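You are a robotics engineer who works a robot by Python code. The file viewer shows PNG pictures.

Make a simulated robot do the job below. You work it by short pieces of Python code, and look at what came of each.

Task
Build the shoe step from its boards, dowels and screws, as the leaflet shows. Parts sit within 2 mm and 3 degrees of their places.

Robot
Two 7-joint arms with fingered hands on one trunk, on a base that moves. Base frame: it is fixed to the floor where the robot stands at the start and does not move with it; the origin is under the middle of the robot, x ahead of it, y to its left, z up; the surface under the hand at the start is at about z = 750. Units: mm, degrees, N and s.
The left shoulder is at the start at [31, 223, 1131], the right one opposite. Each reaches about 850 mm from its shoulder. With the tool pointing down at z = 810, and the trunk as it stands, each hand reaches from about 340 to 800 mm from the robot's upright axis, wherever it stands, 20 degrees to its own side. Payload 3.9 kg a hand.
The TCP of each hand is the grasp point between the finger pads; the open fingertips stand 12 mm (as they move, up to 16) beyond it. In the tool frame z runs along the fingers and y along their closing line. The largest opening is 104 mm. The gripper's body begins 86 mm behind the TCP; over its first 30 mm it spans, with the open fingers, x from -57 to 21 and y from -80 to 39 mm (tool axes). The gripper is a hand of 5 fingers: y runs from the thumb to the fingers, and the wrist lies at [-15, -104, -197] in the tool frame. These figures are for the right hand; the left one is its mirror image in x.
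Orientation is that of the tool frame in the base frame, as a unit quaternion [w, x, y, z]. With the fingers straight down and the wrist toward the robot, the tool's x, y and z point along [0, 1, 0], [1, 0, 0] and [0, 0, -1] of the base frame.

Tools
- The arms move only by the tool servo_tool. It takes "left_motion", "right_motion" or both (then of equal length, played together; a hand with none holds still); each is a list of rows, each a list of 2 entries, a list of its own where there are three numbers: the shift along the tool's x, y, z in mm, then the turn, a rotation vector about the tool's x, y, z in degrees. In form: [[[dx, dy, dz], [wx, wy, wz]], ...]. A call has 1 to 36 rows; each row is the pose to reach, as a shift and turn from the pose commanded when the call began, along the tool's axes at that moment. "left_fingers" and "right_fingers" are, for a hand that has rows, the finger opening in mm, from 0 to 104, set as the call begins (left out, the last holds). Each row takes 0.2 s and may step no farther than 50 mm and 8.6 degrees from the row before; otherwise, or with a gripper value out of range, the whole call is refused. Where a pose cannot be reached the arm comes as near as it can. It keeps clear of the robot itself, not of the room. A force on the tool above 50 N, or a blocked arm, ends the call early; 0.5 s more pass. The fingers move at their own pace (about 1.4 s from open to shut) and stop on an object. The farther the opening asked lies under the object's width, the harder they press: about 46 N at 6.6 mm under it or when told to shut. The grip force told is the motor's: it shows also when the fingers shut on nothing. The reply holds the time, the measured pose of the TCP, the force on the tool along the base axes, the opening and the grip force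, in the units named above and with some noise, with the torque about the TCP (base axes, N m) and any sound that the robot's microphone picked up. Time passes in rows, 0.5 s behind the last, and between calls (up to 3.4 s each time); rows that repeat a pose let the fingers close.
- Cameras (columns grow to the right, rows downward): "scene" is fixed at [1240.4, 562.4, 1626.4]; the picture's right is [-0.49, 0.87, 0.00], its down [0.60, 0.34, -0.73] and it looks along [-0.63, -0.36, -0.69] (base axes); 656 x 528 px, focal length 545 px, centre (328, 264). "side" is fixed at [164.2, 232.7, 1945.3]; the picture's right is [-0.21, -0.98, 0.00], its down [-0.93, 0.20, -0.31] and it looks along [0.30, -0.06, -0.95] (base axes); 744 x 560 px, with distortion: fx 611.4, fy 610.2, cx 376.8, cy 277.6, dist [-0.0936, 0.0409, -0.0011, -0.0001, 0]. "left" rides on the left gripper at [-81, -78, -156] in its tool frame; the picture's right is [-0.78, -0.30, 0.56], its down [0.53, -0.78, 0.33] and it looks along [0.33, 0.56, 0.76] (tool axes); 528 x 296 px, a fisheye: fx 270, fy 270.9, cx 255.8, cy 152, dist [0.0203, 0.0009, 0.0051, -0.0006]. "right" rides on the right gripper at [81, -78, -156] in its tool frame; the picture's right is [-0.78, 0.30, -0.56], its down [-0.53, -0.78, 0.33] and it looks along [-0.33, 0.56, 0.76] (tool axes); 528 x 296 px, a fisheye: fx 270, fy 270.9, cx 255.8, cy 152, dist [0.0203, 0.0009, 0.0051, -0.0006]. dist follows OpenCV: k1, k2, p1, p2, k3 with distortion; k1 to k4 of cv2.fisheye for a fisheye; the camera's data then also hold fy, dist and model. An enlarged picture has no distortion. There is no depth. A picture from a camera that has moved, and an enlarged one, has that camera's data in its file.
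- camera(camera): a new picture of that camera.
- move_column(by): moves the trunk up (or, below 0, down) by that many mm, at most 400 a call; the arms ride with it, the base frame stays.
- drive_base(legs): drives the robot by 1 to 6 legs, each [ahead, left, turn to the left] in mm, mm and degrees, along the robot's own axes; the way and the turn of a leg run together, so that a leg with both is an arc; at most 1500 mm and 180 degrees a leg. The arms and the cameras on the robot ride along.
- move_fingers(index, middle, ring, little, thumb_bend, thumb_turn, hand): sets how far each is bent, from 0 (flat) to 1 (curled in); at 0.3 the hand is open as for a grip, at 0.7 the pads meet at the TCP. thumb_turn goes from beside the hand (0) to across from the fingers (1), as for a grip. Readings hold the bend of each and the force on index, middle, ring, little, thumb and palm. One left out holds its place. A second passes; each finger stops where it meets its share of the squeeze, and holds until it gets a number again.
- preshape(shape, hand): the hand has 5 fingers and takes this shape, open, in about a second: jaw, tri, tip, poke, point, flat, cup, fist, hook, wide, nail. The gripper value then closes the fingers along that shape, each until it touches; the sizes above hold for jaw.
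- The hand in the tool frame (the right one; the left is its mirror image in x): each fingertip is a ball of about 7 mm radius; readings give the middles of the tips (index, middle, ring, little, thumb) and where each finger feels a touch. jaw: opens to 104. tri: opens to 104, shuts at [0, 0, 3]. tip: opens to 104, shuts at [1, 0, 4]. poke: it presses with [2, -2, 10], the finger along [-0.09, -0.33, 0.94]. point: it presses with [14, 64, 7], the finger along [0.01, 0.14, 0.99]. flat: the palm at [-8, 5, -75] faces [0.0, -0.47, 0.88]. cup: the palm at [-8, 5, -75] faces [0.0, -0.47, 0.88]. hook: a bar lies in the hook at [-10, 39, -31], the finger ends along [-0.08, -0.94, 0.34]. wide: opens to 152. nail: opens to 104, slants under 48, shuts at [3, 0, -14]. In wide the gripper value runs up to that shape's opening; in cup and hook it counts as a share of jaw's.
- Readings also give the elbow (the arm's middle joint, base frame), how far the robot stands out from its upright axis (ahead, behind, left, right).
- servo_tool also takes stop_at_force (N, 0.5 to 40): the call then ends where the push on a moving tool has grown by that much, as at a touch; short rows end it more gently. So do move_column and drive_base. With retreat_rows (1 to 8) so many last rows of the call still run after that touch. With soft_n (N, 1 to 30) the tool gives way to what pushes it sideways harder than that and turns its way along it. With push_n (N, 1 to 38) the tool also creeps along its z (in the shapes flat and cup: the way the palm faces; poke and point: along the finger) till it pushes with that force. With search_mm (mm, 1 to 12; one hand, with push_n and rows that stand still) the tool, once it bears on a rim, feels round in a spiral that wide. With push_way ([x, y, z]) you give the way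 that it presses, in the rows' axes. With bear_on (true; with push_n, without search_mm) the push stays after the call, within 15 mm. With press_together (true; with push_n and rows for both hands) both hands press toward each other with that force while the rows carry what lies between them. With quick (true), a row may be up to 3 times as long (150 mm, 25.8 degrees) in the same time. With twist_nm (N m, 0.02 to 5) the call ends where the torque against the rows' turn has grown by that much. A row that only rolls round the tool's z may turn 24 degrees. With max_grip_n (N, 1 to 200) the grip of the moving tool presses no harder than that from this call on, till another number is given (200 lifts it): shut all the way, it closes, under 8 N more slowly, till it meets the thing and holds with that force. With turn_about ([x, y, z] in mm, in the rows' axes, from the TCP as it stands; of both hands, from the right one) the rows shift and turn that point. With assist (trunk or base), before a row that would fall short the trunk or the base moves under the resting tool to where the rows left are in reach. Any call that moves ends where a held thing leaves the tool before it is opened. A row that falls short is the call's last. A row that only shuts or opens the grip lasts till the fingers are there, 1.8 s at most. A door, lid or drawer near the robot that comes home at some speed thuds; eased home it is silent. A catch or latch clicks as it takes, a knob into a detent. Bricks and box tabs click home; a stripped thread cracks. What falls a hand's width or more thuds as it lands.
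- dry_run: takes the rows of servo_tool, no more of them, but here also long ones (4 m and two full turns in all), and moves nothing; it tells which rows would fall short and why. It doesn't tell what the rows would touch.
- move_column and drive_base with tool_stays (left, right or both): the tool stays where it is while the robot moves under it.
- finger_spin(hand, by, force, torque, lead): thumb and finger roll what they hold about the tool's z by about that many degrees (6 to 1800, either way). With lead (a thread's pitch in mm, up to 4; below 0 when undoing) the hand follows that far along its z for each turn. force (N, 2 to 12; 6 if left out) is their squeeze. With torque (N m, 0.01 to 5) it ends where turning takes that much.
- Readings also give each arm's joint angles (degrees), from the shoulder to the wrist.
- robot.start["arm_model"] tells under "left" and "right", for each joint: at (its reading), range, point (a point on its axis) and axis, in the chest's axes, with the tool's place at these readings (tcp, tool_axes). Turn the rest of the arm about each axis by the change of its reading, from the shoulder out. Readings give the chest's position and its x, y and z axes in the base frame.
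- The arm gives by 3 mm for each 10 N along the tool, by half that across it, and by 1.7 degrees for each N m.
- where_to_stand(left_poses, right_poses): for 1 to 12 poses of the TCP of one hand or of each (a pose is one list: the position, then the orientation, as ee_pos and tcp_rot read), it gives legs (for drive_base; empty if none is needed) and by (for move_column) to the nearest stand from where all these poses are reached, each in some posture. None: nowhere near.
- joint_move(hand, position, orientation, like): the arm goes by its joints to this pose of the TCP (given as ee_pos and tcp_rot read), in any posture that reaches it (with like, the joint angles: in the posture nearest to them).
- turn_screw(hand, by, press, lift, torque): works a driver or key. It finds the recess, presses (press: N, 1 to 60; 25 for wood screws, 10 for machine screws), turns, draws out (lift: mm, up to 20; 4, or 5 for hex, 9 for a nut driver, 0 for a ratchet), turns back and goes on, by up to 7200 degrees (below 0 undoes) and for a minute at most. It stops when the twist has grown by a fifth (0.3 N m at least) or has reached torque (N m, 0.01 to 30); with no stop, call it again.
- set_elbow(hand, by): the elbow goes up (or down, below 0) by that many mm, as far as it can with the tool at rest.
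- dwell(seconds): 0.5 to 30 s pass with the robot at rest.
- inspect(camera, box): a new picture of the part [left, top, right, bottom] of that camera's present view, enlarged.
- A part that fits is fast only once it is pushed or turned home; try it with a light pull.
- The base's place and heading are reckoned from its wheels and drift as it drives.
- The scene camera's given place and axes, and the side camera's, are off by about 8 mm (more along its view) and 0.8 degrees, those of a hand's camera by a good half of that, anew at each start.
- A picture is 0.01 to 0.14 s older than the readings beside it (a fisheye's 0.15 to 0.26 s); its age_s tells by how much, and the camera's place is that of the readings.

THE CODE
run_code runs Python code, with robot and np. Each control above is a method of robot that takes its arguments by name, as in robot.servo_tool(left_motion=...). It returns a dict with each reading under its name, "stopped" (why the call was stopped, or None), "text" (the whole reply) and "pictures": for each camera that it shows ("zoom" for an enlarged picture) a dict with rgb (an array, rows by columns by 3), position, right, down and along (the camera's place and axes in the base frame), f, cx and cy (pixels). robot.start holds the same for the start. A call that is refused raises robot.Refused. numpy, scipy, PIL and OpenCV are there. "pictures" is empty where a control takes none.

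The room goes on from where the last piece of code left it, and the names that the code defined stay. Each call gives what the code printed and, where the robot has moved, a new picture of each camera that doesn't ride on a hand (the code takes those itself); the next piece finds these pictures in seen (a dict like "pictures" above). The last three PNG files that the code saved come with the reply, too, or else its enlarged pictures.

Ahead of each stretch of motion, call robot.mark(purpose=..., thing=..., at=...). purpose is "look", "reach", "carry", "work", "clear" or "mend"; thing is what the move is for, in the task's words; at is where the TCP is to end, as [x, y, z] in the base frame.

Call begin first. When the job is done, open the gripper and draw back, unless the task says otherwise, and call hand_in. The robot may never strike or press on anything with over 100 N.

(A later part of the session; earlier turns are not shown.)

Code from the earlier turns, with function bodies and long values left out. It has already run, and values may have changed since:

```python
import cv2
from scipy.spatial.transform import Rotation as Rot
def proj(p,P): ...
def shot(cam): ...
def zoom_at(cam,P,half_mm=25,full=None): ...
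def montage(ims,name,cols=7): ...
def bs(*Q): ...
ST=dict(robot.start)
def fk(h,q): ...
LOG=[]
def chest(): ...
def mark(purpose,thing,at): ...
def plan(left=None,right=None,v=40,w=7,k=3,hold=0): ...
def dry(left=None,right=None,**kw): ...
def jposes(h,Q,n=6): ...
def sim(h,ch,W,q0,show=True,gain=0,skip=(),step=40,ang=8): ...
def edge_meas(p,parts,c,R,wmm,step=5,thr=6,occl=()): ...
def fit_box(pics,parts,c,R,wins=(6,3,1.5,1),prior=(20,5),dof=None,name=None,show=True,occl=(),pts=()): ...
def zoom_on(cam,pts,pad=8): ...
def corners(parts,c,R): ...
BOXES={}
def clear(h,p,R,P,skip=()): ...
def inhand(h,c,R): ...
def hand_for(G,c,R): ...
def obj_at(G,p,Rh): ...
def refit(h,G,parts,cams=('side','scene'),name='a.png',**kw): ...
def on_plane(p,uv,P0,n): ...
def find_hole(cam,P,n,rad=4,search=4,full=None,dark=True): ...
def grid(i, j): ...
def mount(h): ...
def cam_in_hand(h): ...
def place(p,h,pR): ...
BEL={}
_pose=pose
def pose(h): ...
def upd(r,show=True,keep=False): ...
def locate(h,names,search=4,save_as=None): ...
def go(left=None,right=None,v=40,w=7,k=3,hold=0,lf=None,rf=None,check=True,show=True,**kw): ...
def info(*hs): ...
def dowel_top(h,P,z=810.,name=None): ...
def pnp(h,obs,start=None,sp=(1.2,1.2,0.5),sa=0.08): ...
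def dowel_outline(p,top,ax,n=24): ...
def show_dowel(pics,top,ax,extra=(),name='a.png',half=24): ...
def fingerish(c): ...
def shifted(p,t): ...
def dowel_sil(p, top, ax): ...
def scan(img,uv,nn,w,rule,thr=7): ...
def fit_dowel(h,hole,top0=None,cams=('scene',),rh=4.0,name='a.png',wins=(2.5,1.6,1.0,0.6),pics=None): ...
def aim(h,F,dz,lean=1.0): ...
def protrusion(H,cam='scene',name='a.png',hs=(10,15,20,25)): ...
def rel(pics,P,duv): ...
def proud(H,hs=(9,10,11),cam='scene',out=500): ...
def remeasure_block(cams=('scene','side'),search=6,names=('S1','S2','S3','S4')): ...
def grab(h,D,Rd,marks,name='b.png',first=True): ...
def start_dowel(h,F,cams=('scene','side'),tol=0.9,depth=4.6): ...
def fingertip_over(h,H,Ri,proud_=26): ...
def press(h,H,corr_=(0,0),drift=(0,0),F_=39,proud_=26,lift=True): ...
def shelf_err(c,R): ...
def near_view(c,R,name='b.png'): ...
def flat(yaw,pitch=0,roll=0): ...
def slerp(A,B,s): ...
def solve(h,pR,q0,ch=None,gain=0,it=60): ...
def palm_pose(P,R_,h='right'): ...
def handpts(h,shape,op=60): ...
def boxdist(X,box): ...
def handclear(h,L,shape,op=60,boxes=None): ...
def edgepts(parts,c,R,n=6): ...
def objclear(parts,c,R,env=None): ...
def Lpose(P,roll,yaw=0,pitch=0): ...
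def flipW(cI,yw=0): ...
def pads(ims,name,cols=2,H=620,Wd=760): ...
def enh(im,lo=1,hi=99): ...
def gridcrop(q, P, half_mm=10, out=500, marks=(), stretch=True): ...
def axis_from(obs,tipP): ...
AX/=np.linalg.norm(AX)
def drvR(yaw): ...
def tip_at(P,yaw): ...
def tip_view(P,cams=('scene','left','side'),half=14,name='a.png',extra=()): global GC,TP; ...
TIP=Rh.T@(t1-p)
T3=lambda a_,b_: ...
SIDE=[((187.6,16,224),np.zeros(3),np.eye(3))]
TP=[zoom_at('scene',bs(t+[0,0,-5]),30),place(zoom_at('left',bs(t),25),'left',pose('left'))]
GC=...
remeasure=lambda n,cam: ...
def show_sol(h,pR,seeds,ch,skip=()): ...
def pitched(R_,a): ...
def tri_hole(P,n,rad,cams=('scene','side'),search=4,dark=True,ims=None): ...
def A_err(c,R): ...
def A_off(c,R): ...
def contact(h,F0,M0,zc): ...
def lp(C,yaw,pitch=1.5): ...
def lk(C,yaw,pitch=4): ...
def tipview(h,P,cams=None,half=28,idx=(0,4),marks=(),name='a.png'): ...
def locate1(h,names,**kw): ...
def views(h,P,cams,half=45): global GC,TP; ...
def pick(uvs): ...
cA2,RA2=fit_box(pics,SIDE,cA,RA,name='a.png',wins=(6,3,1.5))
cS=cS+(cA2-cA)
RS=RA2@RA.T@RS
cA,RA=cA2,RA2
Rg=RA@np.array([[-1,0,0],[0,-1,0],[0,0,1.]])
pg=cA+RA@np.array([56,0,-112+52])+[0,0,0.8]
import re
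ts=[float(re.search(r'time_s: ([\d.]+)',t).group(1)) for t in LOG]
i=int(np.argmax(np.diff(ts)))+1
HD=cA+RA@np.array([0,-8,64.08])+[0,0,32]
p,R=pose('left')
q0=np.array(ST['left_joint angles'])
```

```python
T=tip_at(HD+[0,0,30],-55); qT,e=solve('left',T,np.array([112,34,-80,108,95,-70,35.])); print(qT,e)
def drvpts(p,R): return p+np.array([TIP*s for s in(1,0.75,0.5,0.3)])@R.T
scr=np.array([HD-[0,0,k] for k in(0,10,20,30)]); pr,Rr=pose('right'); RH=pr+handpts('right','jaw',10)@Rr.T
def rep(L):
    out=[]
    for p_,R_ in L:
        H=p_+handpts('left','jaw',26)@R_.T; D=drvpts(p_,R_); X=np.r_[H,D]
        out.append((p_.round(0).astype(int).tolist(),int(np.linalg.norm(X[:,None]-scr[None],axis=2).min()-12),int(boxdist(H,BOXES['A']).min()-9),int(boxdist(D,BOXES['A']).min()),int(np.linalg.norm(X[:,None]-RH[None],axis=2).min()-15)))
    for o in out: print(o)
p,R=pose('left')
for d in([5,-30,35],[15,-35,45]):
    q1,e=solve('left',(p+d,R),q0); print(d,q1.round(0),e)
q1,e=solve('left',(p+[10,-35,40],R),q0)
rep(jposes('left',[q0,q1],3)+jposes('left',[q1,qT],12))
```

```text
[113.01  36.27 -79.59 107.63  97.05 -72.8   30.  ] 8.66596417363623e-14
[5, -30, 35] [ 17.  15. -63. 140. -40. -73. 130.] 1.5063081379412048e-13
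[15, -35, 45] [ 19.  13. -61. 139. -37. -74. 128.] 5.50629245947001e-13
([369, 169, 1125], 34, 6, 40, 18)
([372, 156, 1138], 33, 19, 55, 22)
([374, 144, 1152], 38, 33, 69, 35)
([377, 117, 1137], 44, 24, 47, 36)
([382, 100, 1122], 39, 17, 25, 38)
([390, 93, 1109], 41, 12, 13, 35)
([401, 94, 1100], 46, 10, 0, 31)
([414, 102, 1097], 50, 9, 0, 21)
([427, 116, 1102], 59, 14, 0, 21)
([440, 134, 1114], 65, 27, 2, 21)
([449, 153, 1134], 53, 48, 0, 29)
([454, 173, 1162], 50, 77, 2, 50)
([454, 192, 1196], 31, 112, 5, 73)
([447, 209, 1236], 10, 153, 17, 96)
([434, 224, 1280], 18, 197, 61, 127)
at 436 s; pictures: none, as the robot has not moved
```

```python
WT={'left':np.array([15,-104,-197.]),'right':np.array([-15,-104,-197.])}
def shoulder(h):
    t,R_,P,A_=fk(h,np.array(ST[h+'_joint angles'])); return chest()[0]+chest()[1]@P[1]
def wristpath(h,A_,B_,n=10,f=lambda s:s,g=lambda s:s,bulge=0):
    sh=shoulder(h); a=A_[0]+A_[1]@WT[h]-sh; b=B_[0]+B_[1]@WT[h]-sh; ra,rb=np.linalg.norm(a),np.linalg.norm(b); out=[]
    for s in np.linspace(0,1,n+1)[1:]:
        u=g(s); d=a/ra*(1-u)+b/rb*u; w=sh+d/np.linalg.norm(d)*(ra+(rb-ra)*s+bulge*np.sin(np.pi*s)); R_=slerp(A_[1],B_[1],f(s)); out.append((w-R_@WT[h],R_))
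    return out
print(shoulder('left'),p+R@WT['left'],T[0]+T[1]@WT['left'])
Wl=wristpath('left',(p,R),T,12,f=lambda s:s**1.15,bulge=15)
rep(Wl); q,log=sim('left',chest(),[pose('left')]+Wl,q0)
```

```text
[  65.31  465.09 1270.62] [ 181.85  307.59 1115.35] [ 384.01  320.79 1474.55]
([379, 154, 1110], 23, -5, 19, 15)
([393, 129, 1111], 23, -1, 20, 20)
([408, 108, 1115], 18, 7, 19, 20)
([422, 91, 1125], 39, 21, 28, 11)
([434, 82, 1139], 53, 41, 36, 4)
([443, 80, 1157], 78, 64, 43, 4)
([449, 87, 1178], 111, 90, 38, 0)
([451, 103, 1201], 134, 113, 24, 6)
([449, 125, 1222], 129, 135, 17, 14)
([445, 154, 1243], 95, 157, 30, 28)
([439, 187, 1262], 47, 177, 45, 71)
([434, 224, 1280], 18, 197, 61, 127)
  [ 379.  154. 1110.] [ 17  22 -62 138 -37 -66 132] err 0.0 elbow [179. 559. 978.] clear (-1, 'hand', 'A')
  [ 393.  129. 1111.] [ 24  21 -63 134 -28 -66 125] err 0.0 elbow [215. 547. 990.] clear (7, 'hand', 'A')
  [ 408.  108. 1115.] [ 33  20 -63 131 -17 -67 118] err 0.0 elbow [ 253.  537. 1011.] clear (14, 'hand', 'A')
  [ 422.   91. 1125.] [ 41  20 -63 128  -6 -67 111] err 0.0 elbow [ 290.  530. 1041.] clear (30, 'hand', 'A')
  [ 434.   82. 1139.] [ 50  20 -63 125   7 -67 104] err 0.0 elbow [ 323.  528. 1077.] clear (52, 'hand', 'A')
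  [ 443.   80. 1157.] [ 59  21 -63 122  20 -67  96] err 0.0 elbow [ 349.  529. 1119.] clear (77, 'hand', 'A')
  [ 449.   87. 1178.] [ 68  23 -63 119  34 -67  86] err 0.0 elbow [ 367.  535. 1163.] clear (106, 'hand', 'A')
  [ 451.  103. 1201.] [ 76  25 -63 117  47 -68  75] err 0.0 elbow [ 377.  543. 1204.] clear (136, 'hand', 'A')
  [ 449.  125. 1222.] [ 82  26 -62 114  60 -71  64] err 0.0 elbow [ 380.  552. 1240.] clear (166, 'hand', 'A')
  [ 445.  154. 1243.] [ 88  28 -61 112  71 -75  52] err 0.0 elbow [ 379.  562. 1270.] clear (193, 'hand', 'A')
  [ 439.  187. 1262.] [ 93  30 -60 110  80 -81  41] err 0.0 elbow [ 375.  571. 1296.] clear (217, 'hand', 'A')
  [ 434.  224. 1280.] [ 97  31 -59 108  87 -88  31] err 0.0 elbow [ 369.  580. 1318.] clear (239, 'hand', 'A')
at 436 s; pictures: none, as the robot has not moved
```

```python
T=tip_at(HD+[0,0,42],-55); T1=tip_at(HD+[0,0,13],-55)
P1=(p+[4,-22,42],R)
Wl=[(p+[0,-6,16],R),P1]+wristpath('left',P1,T,10,f=lambda s:s**1.9,g=lambda s:1-(1-s)**1.3,bulge=15)+[T1]
L=plan(left=Wl,v=35,w=7,k=2,hold=2)['left']; print(len(L))
rep(L); q,log=sim('left',chest(),[pose('left')]+Wl,q0); dry(left=Wl,v=35,w=7,k=2,hold=2)
```

```text
23
([365, 171, 1127], 37, 8, 41, 23)
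([375, 155, 1152], 32, 34, 68, 32)
([397, 138, 1170], 37, 52, 85, 46)
([421, 122, 1189], 46, 72, 102, 62)
([442, 108, 1211], 75, 96, 121, 81)
([459, 98, 1234], 107, 123, 138, 98)
([469, 93, 1255], 133, 147, 151, 107)
([473, 93, 1271], 158, 167, 153, 109)
([474, 95, 1284], 180, 183, 151, 108)
([472, 100, 1293], 196, 196, 144, 104)
([468, 107, 1298], 201, 206, 135, 94)
([463, 116, 1302], 204, 213, 124, 84)
([458, 127, 1304], 188, 216, 114, 75)
([453, 139, 1304], 167, 216, 107, 64)
([448, 152, 1303], 140, 216, 99, 60)
([443, 166, 1301], 112, 215, 92, 67)
([440, 181, 1299], 84, 213, 86, 83)
([437, 197, 1297], 57, 212, 80, 98)
([435, 213, 1294], 36, 210, 76, 117)
([434, 222, 1278], 15, 195, 59, 124)
([434, 224, 1263], 1, 180, 44, 121)
([434, 224, 1263], 1, 180, 44, 121)
([434, 224, 1263], 1, 180, 44, 121)
  [ 364.  173. 1128.] [ 13  21 -63 141 -43 -69 135] err 5.4 elbow [157. 556. 969.] clear (11, 'hand', 'A')
  [ 368.  157. 1154.] [ 17  16 -63 141 -40 -74 130] err 5.9 elbow [178. 521. 968.] clear (36, 'hand', 'A')
  [ 397.  138. 1169.] [ 24  13 -59 138 -32 -75 127] err 0.0 elbow [210. 500. 978.] clear (53, 'hand', 'A')
  [ 425.  119. 1191.] [ 31  10 -55 134 -22 -76 122] err 0.0 elbow [247. 483. 998.] clear (77, 'fore', 'A')
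  [ 449.  104. 1217.] [ 40   9 -52 129 -11 -77 116] err 0.0 elbow [ 286.  472. 1028.] clear (68, 'fore', 'A')
  [ 466.   94. 1246.] [ 49  10 -49 126   2 -78 109] err 0.0 elbow [ 322.  470. 1067.] clear (72, 'fore', 'A')
  [ 474.   92. 1272.] [ 58  11 -46 122  16 -78 100] err 0.0 elbow [ 351.  476. 1110.] clear (97, 'fore', 'A')
  [ 473.   98. 1292.] [ 66  14 -45 118  31 -79  90] err 0.0 elbow [ 371.  488. 1154.] clear (135, 'fore', 'A')
  [ 465.  113. 1303.] [ 73  17 -44 115  46 -81  77] err 0.0 elbow [ 382.  504. 1194.] clear (169, 'elbow', 'A')
  [ 452.  139. 1305.] [ 80  20 -43 112  60 -85  62] err 0.0 elbow [ 386.  519. 1228.] clear (195, 'elbow', 'A')
  [ 440.  177. 1300.] [ 85  22 -44 109  72 -92  46] err 0.0 elbow [ 386.  532. 1257.] clear (225, 'elbow', 'A')
  [ 434.  224. 1292.] [  89   24  -46  106   80 -100   29] err 0.0 elbow [ 384.  544. 1281.] clear (251, 'elbow', 'A')
  [ 434.  224. 1263.] [ 86  26 -47 110  78 -98  29] err 0.0 elbow [ 382.  552. 1261.] clear (231, 'hand', 'A')
dry 23 rows: ['every row is in reach']
at 436 s; pictures: scene, side
```

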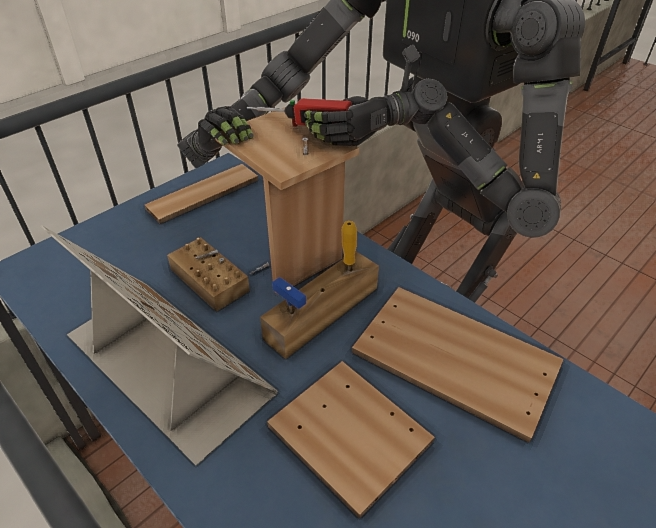

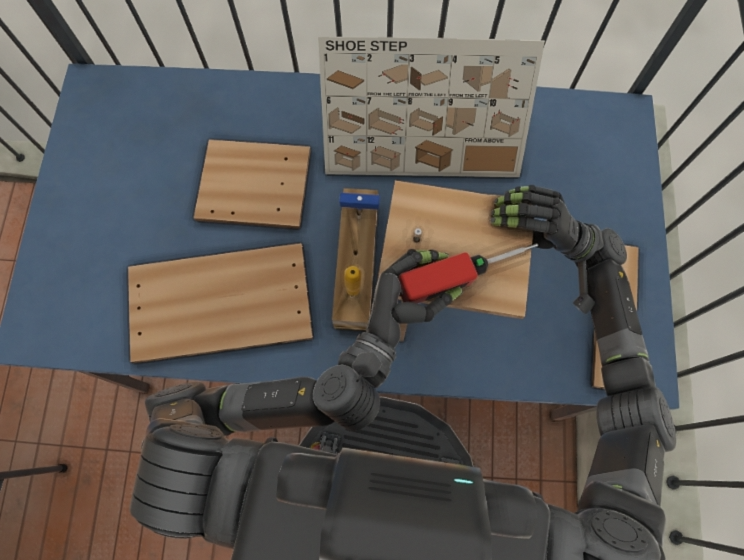

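```python
mark('reach','screw',T1[0])
go(left=Wl,v=35,w=7,k=2,hold=2); info('right')
BEL.pop('left',None)
views('left',HD+[0,0,6],('left','scene','side'),18); montage([g[0] for g in GC],'a.png',3)
pics=[zoom_on(k,corners(SIDE,cA,RA)) for k in ('side','scene')]
cA2,RA2=fit_box(pics,SIDE,cA,RA,wins=(6,3,1.5))
print((cA2-cA).round(1),np.degrees(Rot.from_matrix(RA2@RA.T).as_rotvec()).round(2))
```

```text
t=441.3  {'left_mean force': [0.03, -0.15, -3.22], 'right_mean force': [-0.73, -0.14, -0.1], 'right_touch': [[6.1, 5.5, 4.5], [-7.7, 5.3, 3.9], [-26.4, 4.5, -1.6], [-37.5, 3.6, -12.9], [1.3, -11.2, 1.3]]}
left p [ 434.1  223.6 1262.9] read-p [-0.9  2.6 -1.8] dR [-1.4 -0.1  0. ] F [-0.  -0.2 -3.1] M [ 0.   -0.01  0.01] gap 24.5 grip 45.6 ff [25.3, 16.8, 0.2, 0.0, 42.3, 0.0] q [88, 30, -50, 111, 81, -93, 31] elb [ 376.  570. 1271.]
right p [ 477.6   96.1 1062.5] read-p [-1.   1.9  1.1] dR [-0.1 -0.6  0.2] F [-0.9 -0.7  0.5] M [-0.05 -0.27  0.08] gap 5.0 grip 46.2 ff [21.9, 13.0, 7.6, 1.8, 44.5, 0.1] q [36, 23, -36, 56, -14, 87, 74] elb [ 178. -120. 1028.]
fit c [ 428.12  160.83 1061.26] axes [[0.9946, -0.1041, 0.0011], [0.0019, 0.0079, -1.0], [0.1041, 0.9945, 0.0081]] n/med [(144, 0.03), (229, 0.08)]
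[ 0.3 -0.5 -0.5] [ 0.39 -0.05 -0.23]
at 441 s; pictures: scene, side, a.png
```

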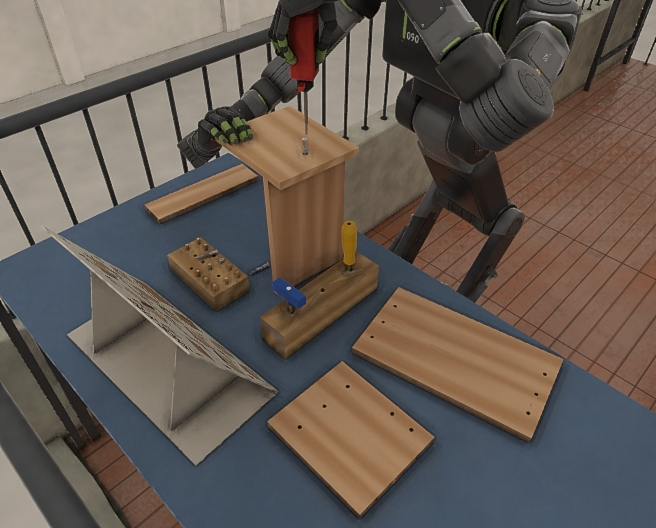

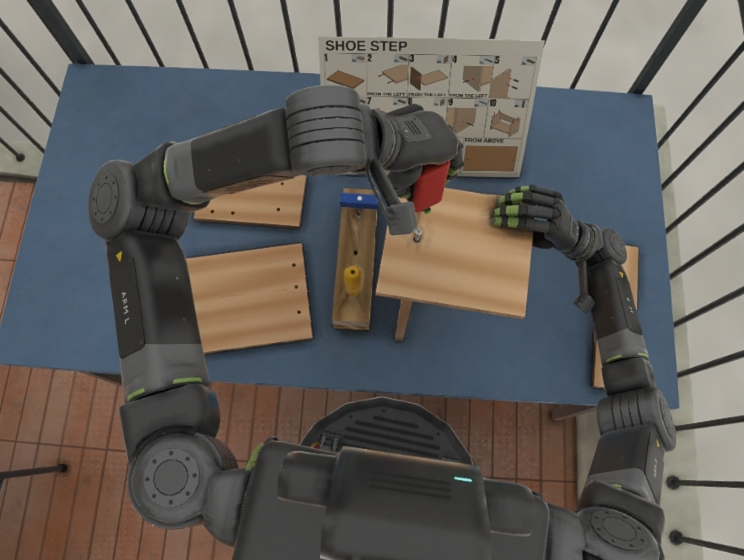

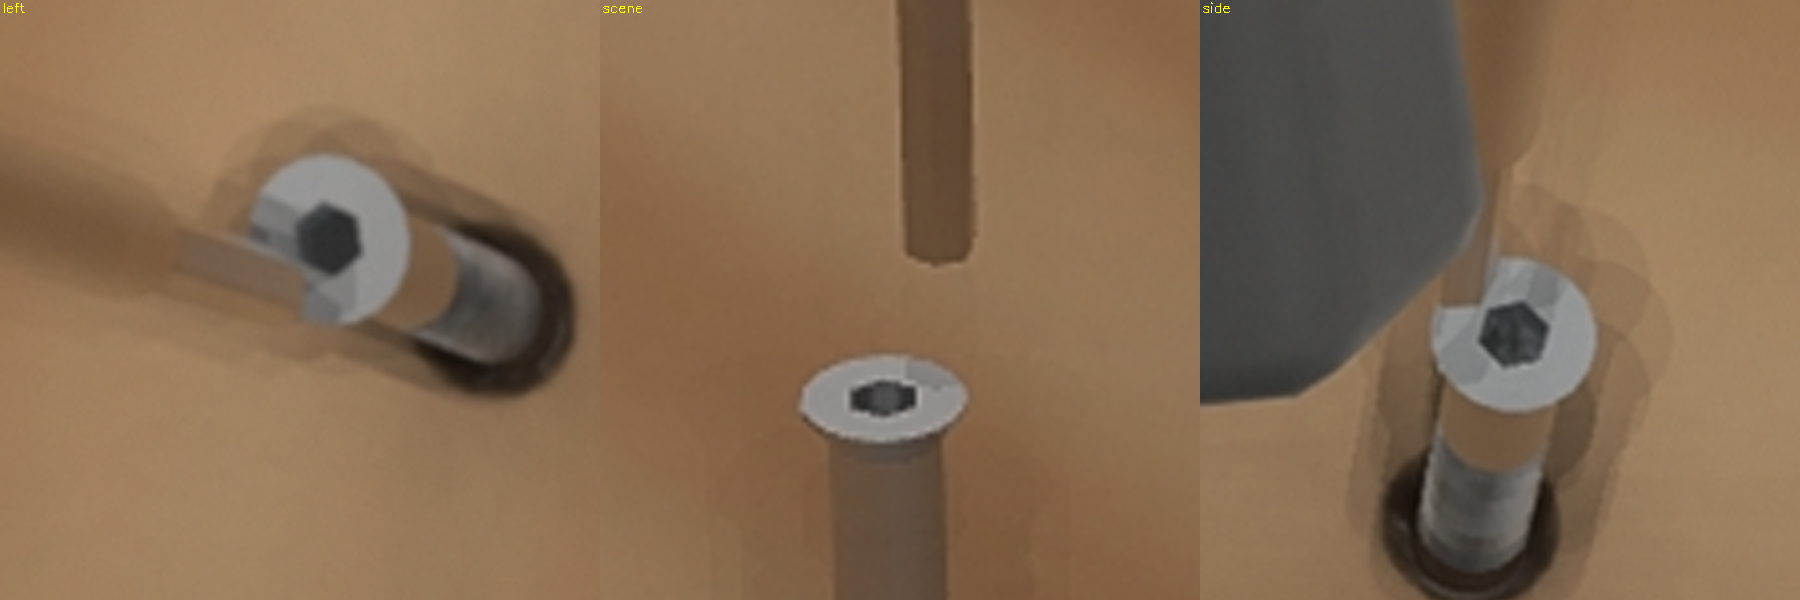

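```python
hd=pick([(329,239),(284,398),(314,334)]); tp=pick([(276,273),(339,254),(262,274)]); print(hd-tp)
hd2=pick([None,(284,398),(314,334)]); tp2=pick([None,(339,254),(262,274)]); print(hd2-tp2)
p,R=pose('left'); print('tip in hand',R.T@(tp-p),'hand z',R[:,2])
views('left',tp+[0,0,45],('left','scene','side','right'),70)
ims=[]
for q,g in zip(TP,GC):
    im=g[0].copy(); u0=g[1]((0,0)); u1=g[1]((600,600))
    for X,col in [(tp+[0,0,k],(0,255,0)) for k in range(0,101,20)]+[(tp-R@AX*k,(255,0,0)) for k in range(10,101,20)]:
        u=(proj(q,bs(X))[0]-u0)/(u1-u0)*600; cv2.circle(im,(int(round(u[0])),int(round(u[1]))),2,col,-1)
    ims.append(im)
montage(ims,'a.png',2)
```

```text
[ 434.89  222.74 1100.77] [1.92, 1.02, 1.06]
[ 433.88  226.36 1111.69] [2.34, 1.35, 1.27]
[  1.    -3.63 -10.91]
[ 434.82  223.9  1100.93] [0.13, 0.13]
[ 433.89  227.84 1111.93] [0.29, 0.29]
[  0.93  -3.94 -11.01]
tip in hand [  2.38  -6.11 149.27] hand z [ 0.02 -0.04 -1.  ]
at 441 s; pictures: a.png
```

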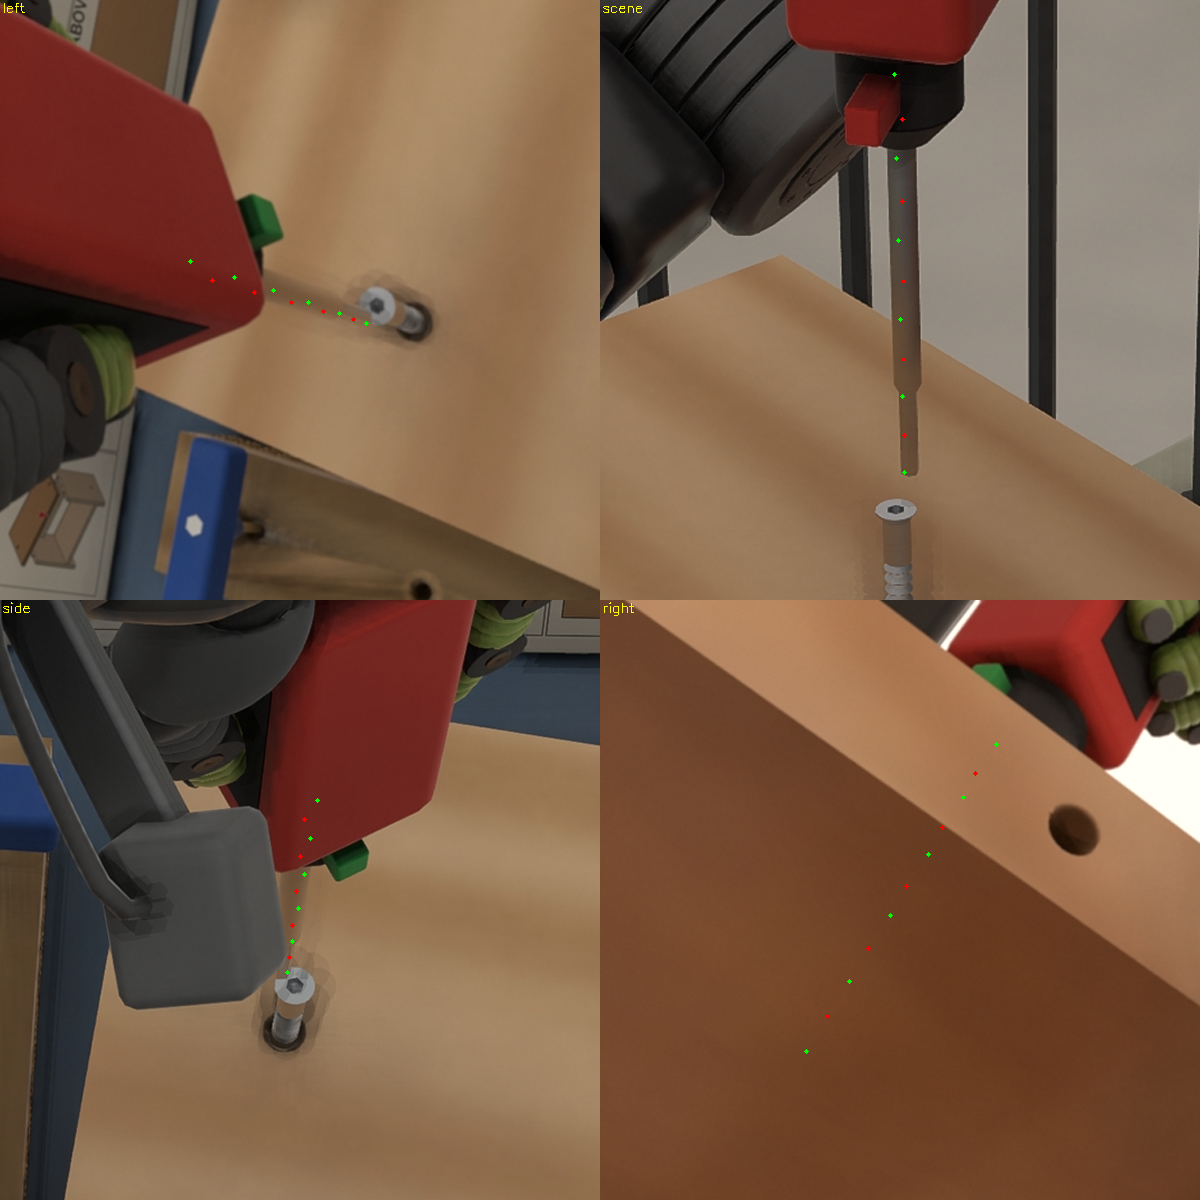

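```python
p,R=pose('left'); TIP=R.T@(tp2-p); print(TIP)
Q=Rot.from_rotvec(0.5*np.cross(R[:,2],[0,0,-1.])).as_matrix(); tg=hd2+[0,0.1,5.5]
go(left=[(tg-Q@R@TIP,Q@R)],v=3,w=0.6,k=1,hold=2)
BEL.pop('left',None)
views('left',hd2+[0,0,3],('left','scene','side'),14); montage([g[0] for g in GC],'a.png',3)
```

```text
[  3.23  -7.3  148.96]
t=442.5  {'left_mean force': [-0.11, -0.09, -3.25], 'right_mean force': [-0.43, 0.03, -0.13], 'right_touch': [[5.8, 4.4, 4.0], [-7.5, 4.8, 4.6], [-26.5, 5.3, -1.5], [-38.9, 3.9, -12.8], [1.6, -11.9, 2.1]]}
left p [ 435.2  219.3 1255.5] read-p [-0.5  0.4 -1.7] dR [-0.1 -0.   0.1] F [-0.9  0.1 -3.2] M [ 0.03 -0.    0.01] gap 24.5 grip 46.3 ff [26.5, 15.0, 0.0, 0.1, 41.7, 0.1] q [88, 28, -52, 110, 80, -93, 31] elb [ 381.  563. 1269.]
at 443 s; pictures: scene, side, a.png
```

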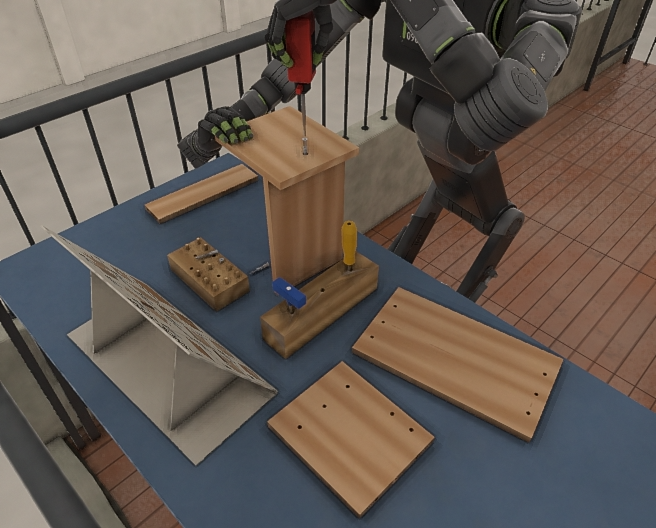

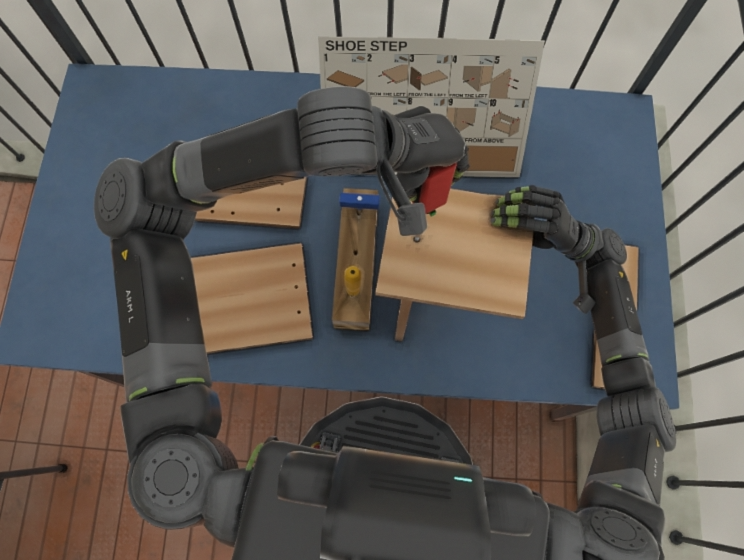

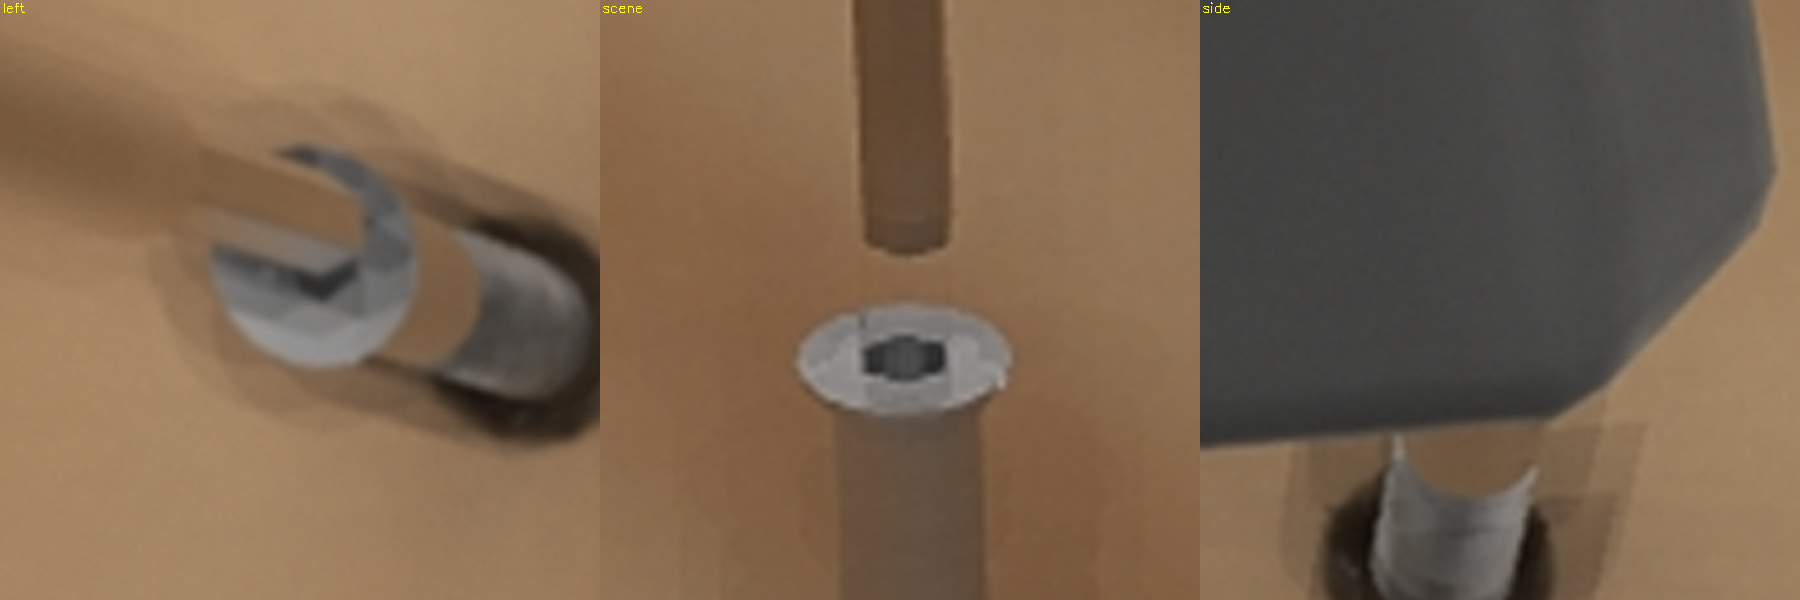

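```python
hd=pick([(313,258),(304,359),None]); tp=pick([(322,226),(306,234),None]); print(hd-tp); p,R=pose('left'); print(R.T@(tp-p))
print([l for l in ST['reply']['text'].split('\n') if 'allow' in l])
```

```text
[ 434.88  222.66 1100.62] [1.06, 1.06]
[ 432.95  221.19 1105.76] [0.9, 0.9]
[ 1.92  1.47 -5.14]
[  0.33  -5.71 147.95]
["left joints allow a turn about the tool's z of: [140.0, -180.0]"]
at 443 s; pictures: none, as the robot has not moved
```

```python
go(left=[(p+[1.8,1.4,0],R)],v=3,k=1,hold=2)
BEL.pop('left',None)
views('left',hd2+[0,0,3],('left','scene'),14); montage([g[0] for g in GC],'a.png',3)
```

```text
t=443.2  {'left_mean force': [-0.09, -0.52, -3.06], 'right_mean force': [-0.04, -0.02, -0.09], 'right_touch': [[6.4, 5.3, 3.9], [-8.3, 5.3, 3.8], [-27.6, 5.2, -0.7], [-40.0, 3.9, -12.6], [0.8, -10.1, 2.2]]}
left p [ 436.5  221.1 1253.8] read-p [-0.3  0.5  0.6] dR [ 0.  0. -0.] F [ 0.2 -0.1 -4.2] M [ 0.02  0.02 -0.04] gap 24.5 grip 45.7 ff [26.7, 15.1, 0.0, 0.1, 41.5, 0.0] q [88, 29, -52, 110, 80, -93, 30] elb [ 379.  565. 1270.]
at 443 s; pictures: scene, side, a.png
```

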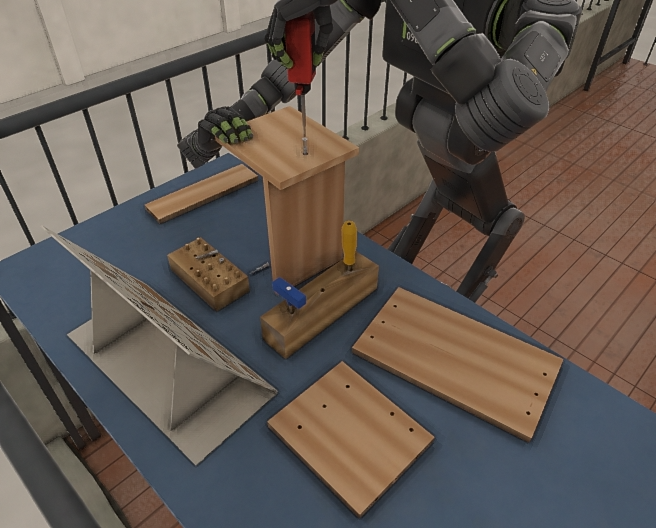

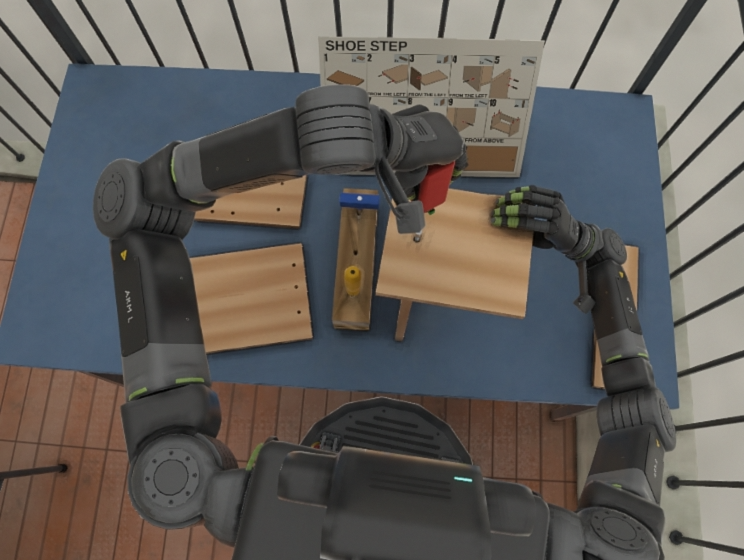

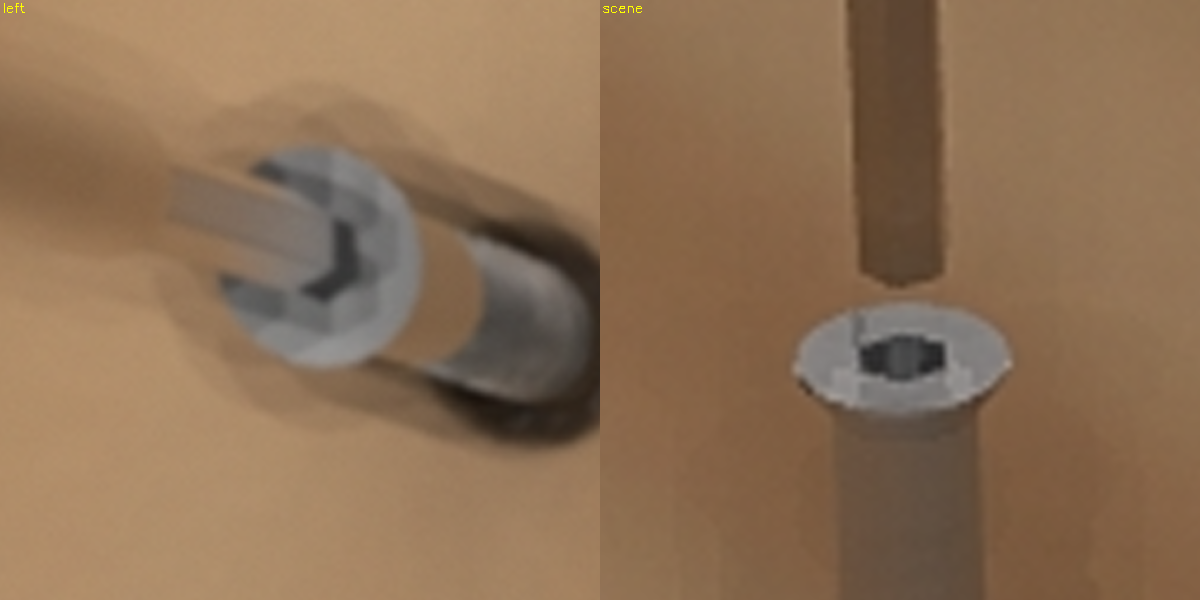

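```python
p,R=pose('left'); mark('work','screw',p-[0,0,36])
r=upd(robot.turn_screw(hand='left',by=7200,press=25,lift=5))
print([l for l in r['text'].split('\n') if not(l.startswith('right_') or l.startswith('chest') or 'fingertips' in l)]); info()
views('left',HD-[0,0,22],('left','scene','side'),30); montage([g[0] for g in GC],'a.png',3)
```

```text
t=470.8 STOPPED: the driver has come to a stand: the screw is home, or wants a harder push {'right_touch': [[5.9, 5.0, 4.3], [-10.9, 5.0, 4.0], [-27.2, 4.2, 0.1], [-38.3, 3.9, -14.3], [0.1, -10.9, 1.6]], 'turned': 0.0}
['time_s: 470.8', 'left_ee_pos: [478.9, 93.3, 1220.8]', 'left_tcp_rot: [0.03, 0.979, 0.199, 0.013]', 'left_wrist_force: [2.5, -0.3, -6.6]', 'left_moment: [-0.06, -0.23, 0.53]', 'left_finger_gap: 23.9', 'left_grasp_force: 46.4', 'left_shape: jaw', 'left_bend: [0.56, 0.62, 0.64, 0.65, 0.55, 0.92]', 'left_finger forces: [44.8, 12.7, 0.0, 0.1, 56.2, 0.0]', 'left_touch: [[-5.1, 21.8, 4.5], [9.4, 15.3, 3.3], -, -, [-15.6, -21.0, 1.0]]', 'left_joint angles: [83.0, 31.4, -52.7, 116.9, 73.5, -90.9, 34.9]', 'left_elbow: [511.3, 448.6, 1246.6]', 'trunk travel left (down, up): [-382.0, 10.0]', 'robot x, y, heading: [89.8, 222.6, -23.8]', 'stands out: [537.0, 308.0, 456.0, 415.0]', 'turned: 0.0', 'stopped: the driver has come to a stand: the screw is home, or wants a harder push']
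left p [ 435.8  225.6 1220.8] read-p [0. 0. 0.] dR [0. 0. 0.] F [ 2.5  0.4 -6.6] M [ 0.   -0.24  0.53] gap 23.9 grip 46.4 ff [44.8, 12.7, 0.0, 0.1, 56.2, 0.0] q [83, 31, -53, 117, 74, -91, 35] elb [ 369.  576. 1247.]
right p [ 474.8   98.3 1063.4] read-p [0. 0. 0.] dR [0. 0. 0.] F [-3.7 -1.1  0.3] M [ 0.01 -0.21  0.01] gap 4.3 grip 46.1 ff [23.9, 13.9, 4.8, 2.4, 44.5, 0.0] q [35, 23, -36, 57, -14, 87, 74] elb [ 175. -118. 1030.]
at 471 s; pictures: scene, side, a.png
```

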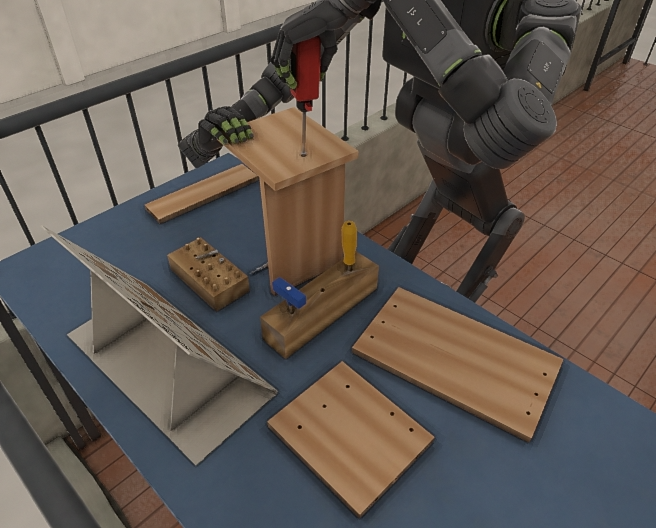

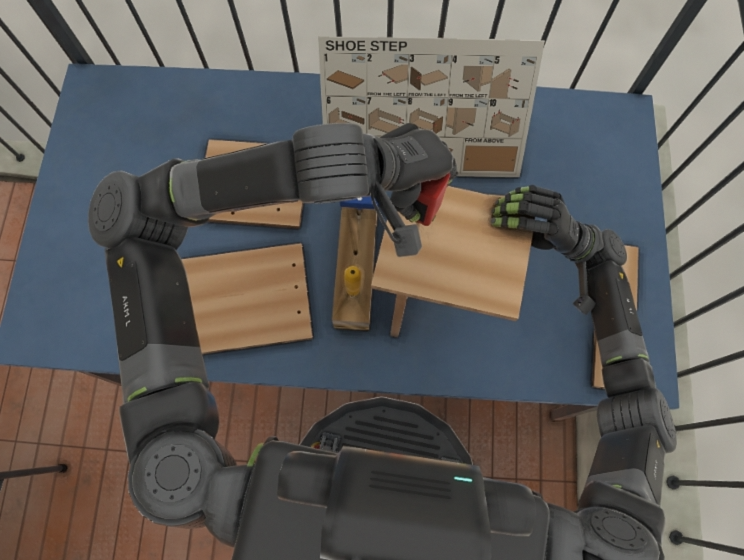

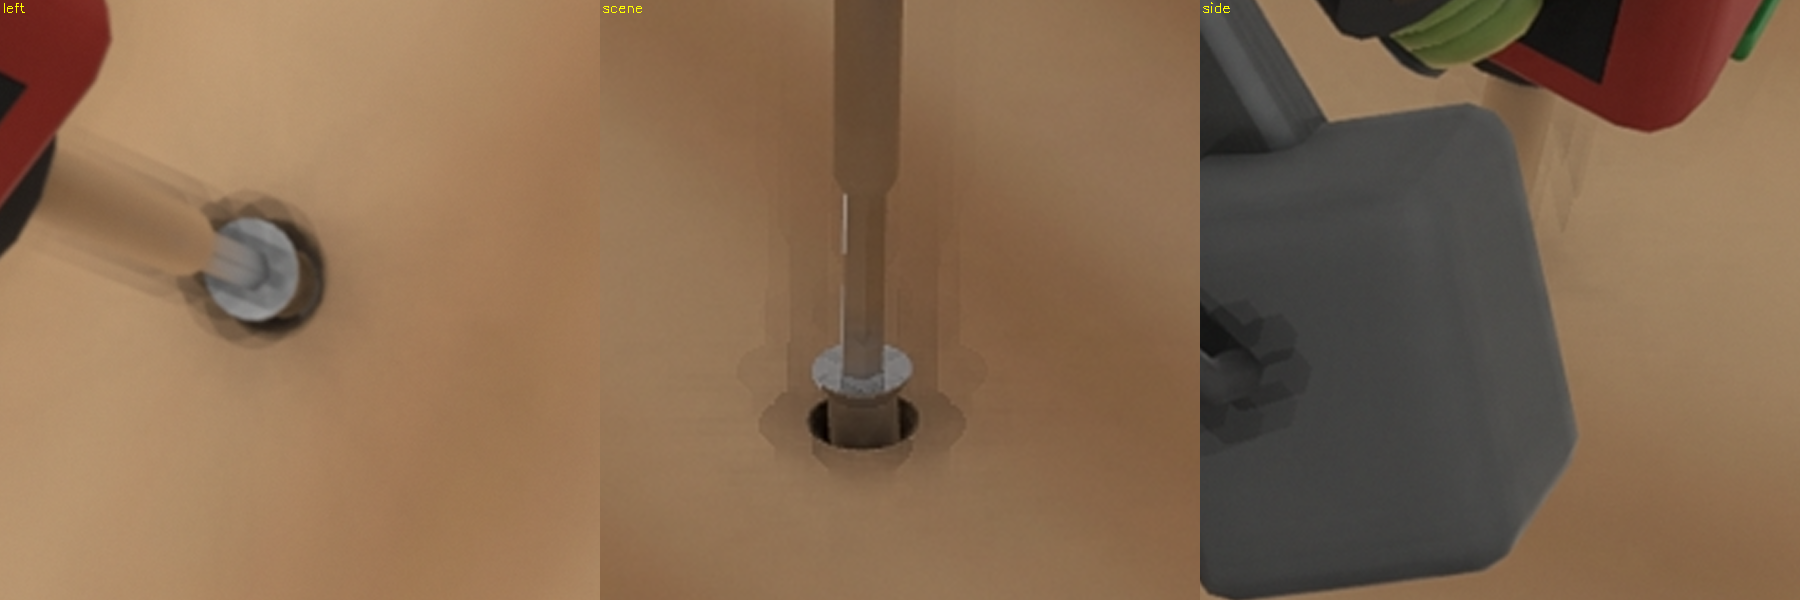

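```python
pics=[zoom_on(k,corners(SIDE,cA,RA)) for k in ('side','scene')]
cA2,RA2=fit_box(pics,SIDE,cA,RA,wins=(14,10,6,3,1.5),name='b.png')
print((cA2-cA).round(1),np.degrees(Rot.from_matrix(RA2@RA.T).as_rotvec()).round(2))
p,R=pose('left'); print(ST['left_fingertips'])
z1=zoom_at('scene',bs(p+[0,0,-5]),100); z2=zoom_at('side',bs(p+[0,0,-30]),80); f=shot('left'); z3=zoom_at('right',bs(p+[0,0,0]),110)
pads([z1['rgb'],z2['rgb'],cv2.resize(f['rgb'],None,fx=1.43,fy=1.43)]+([z3['rgb']] if z3 else []),'a.png')
```

```text
fit c [ 430.78  163.71 1061.16] axes [[0.986, -0.1669, 0.0011], [0.003, 0.0113, -0.9999], [0.1669, 0.9859, 0.0116]] n/med [(171, 0.05), (226, 0.1)]
[ 2.9  2.4 -0.6] [ 0.59 -0.09 -3.86]
[[-4.1, 24.2, 5.0], [10.1, 18.2, 3.3], [28.5, 15.2, 0.8], [42.3, 16.3, -13.3], [-16.6, -24.0, 1.6]]
at 471 s; pictures: b.png, a.png
```

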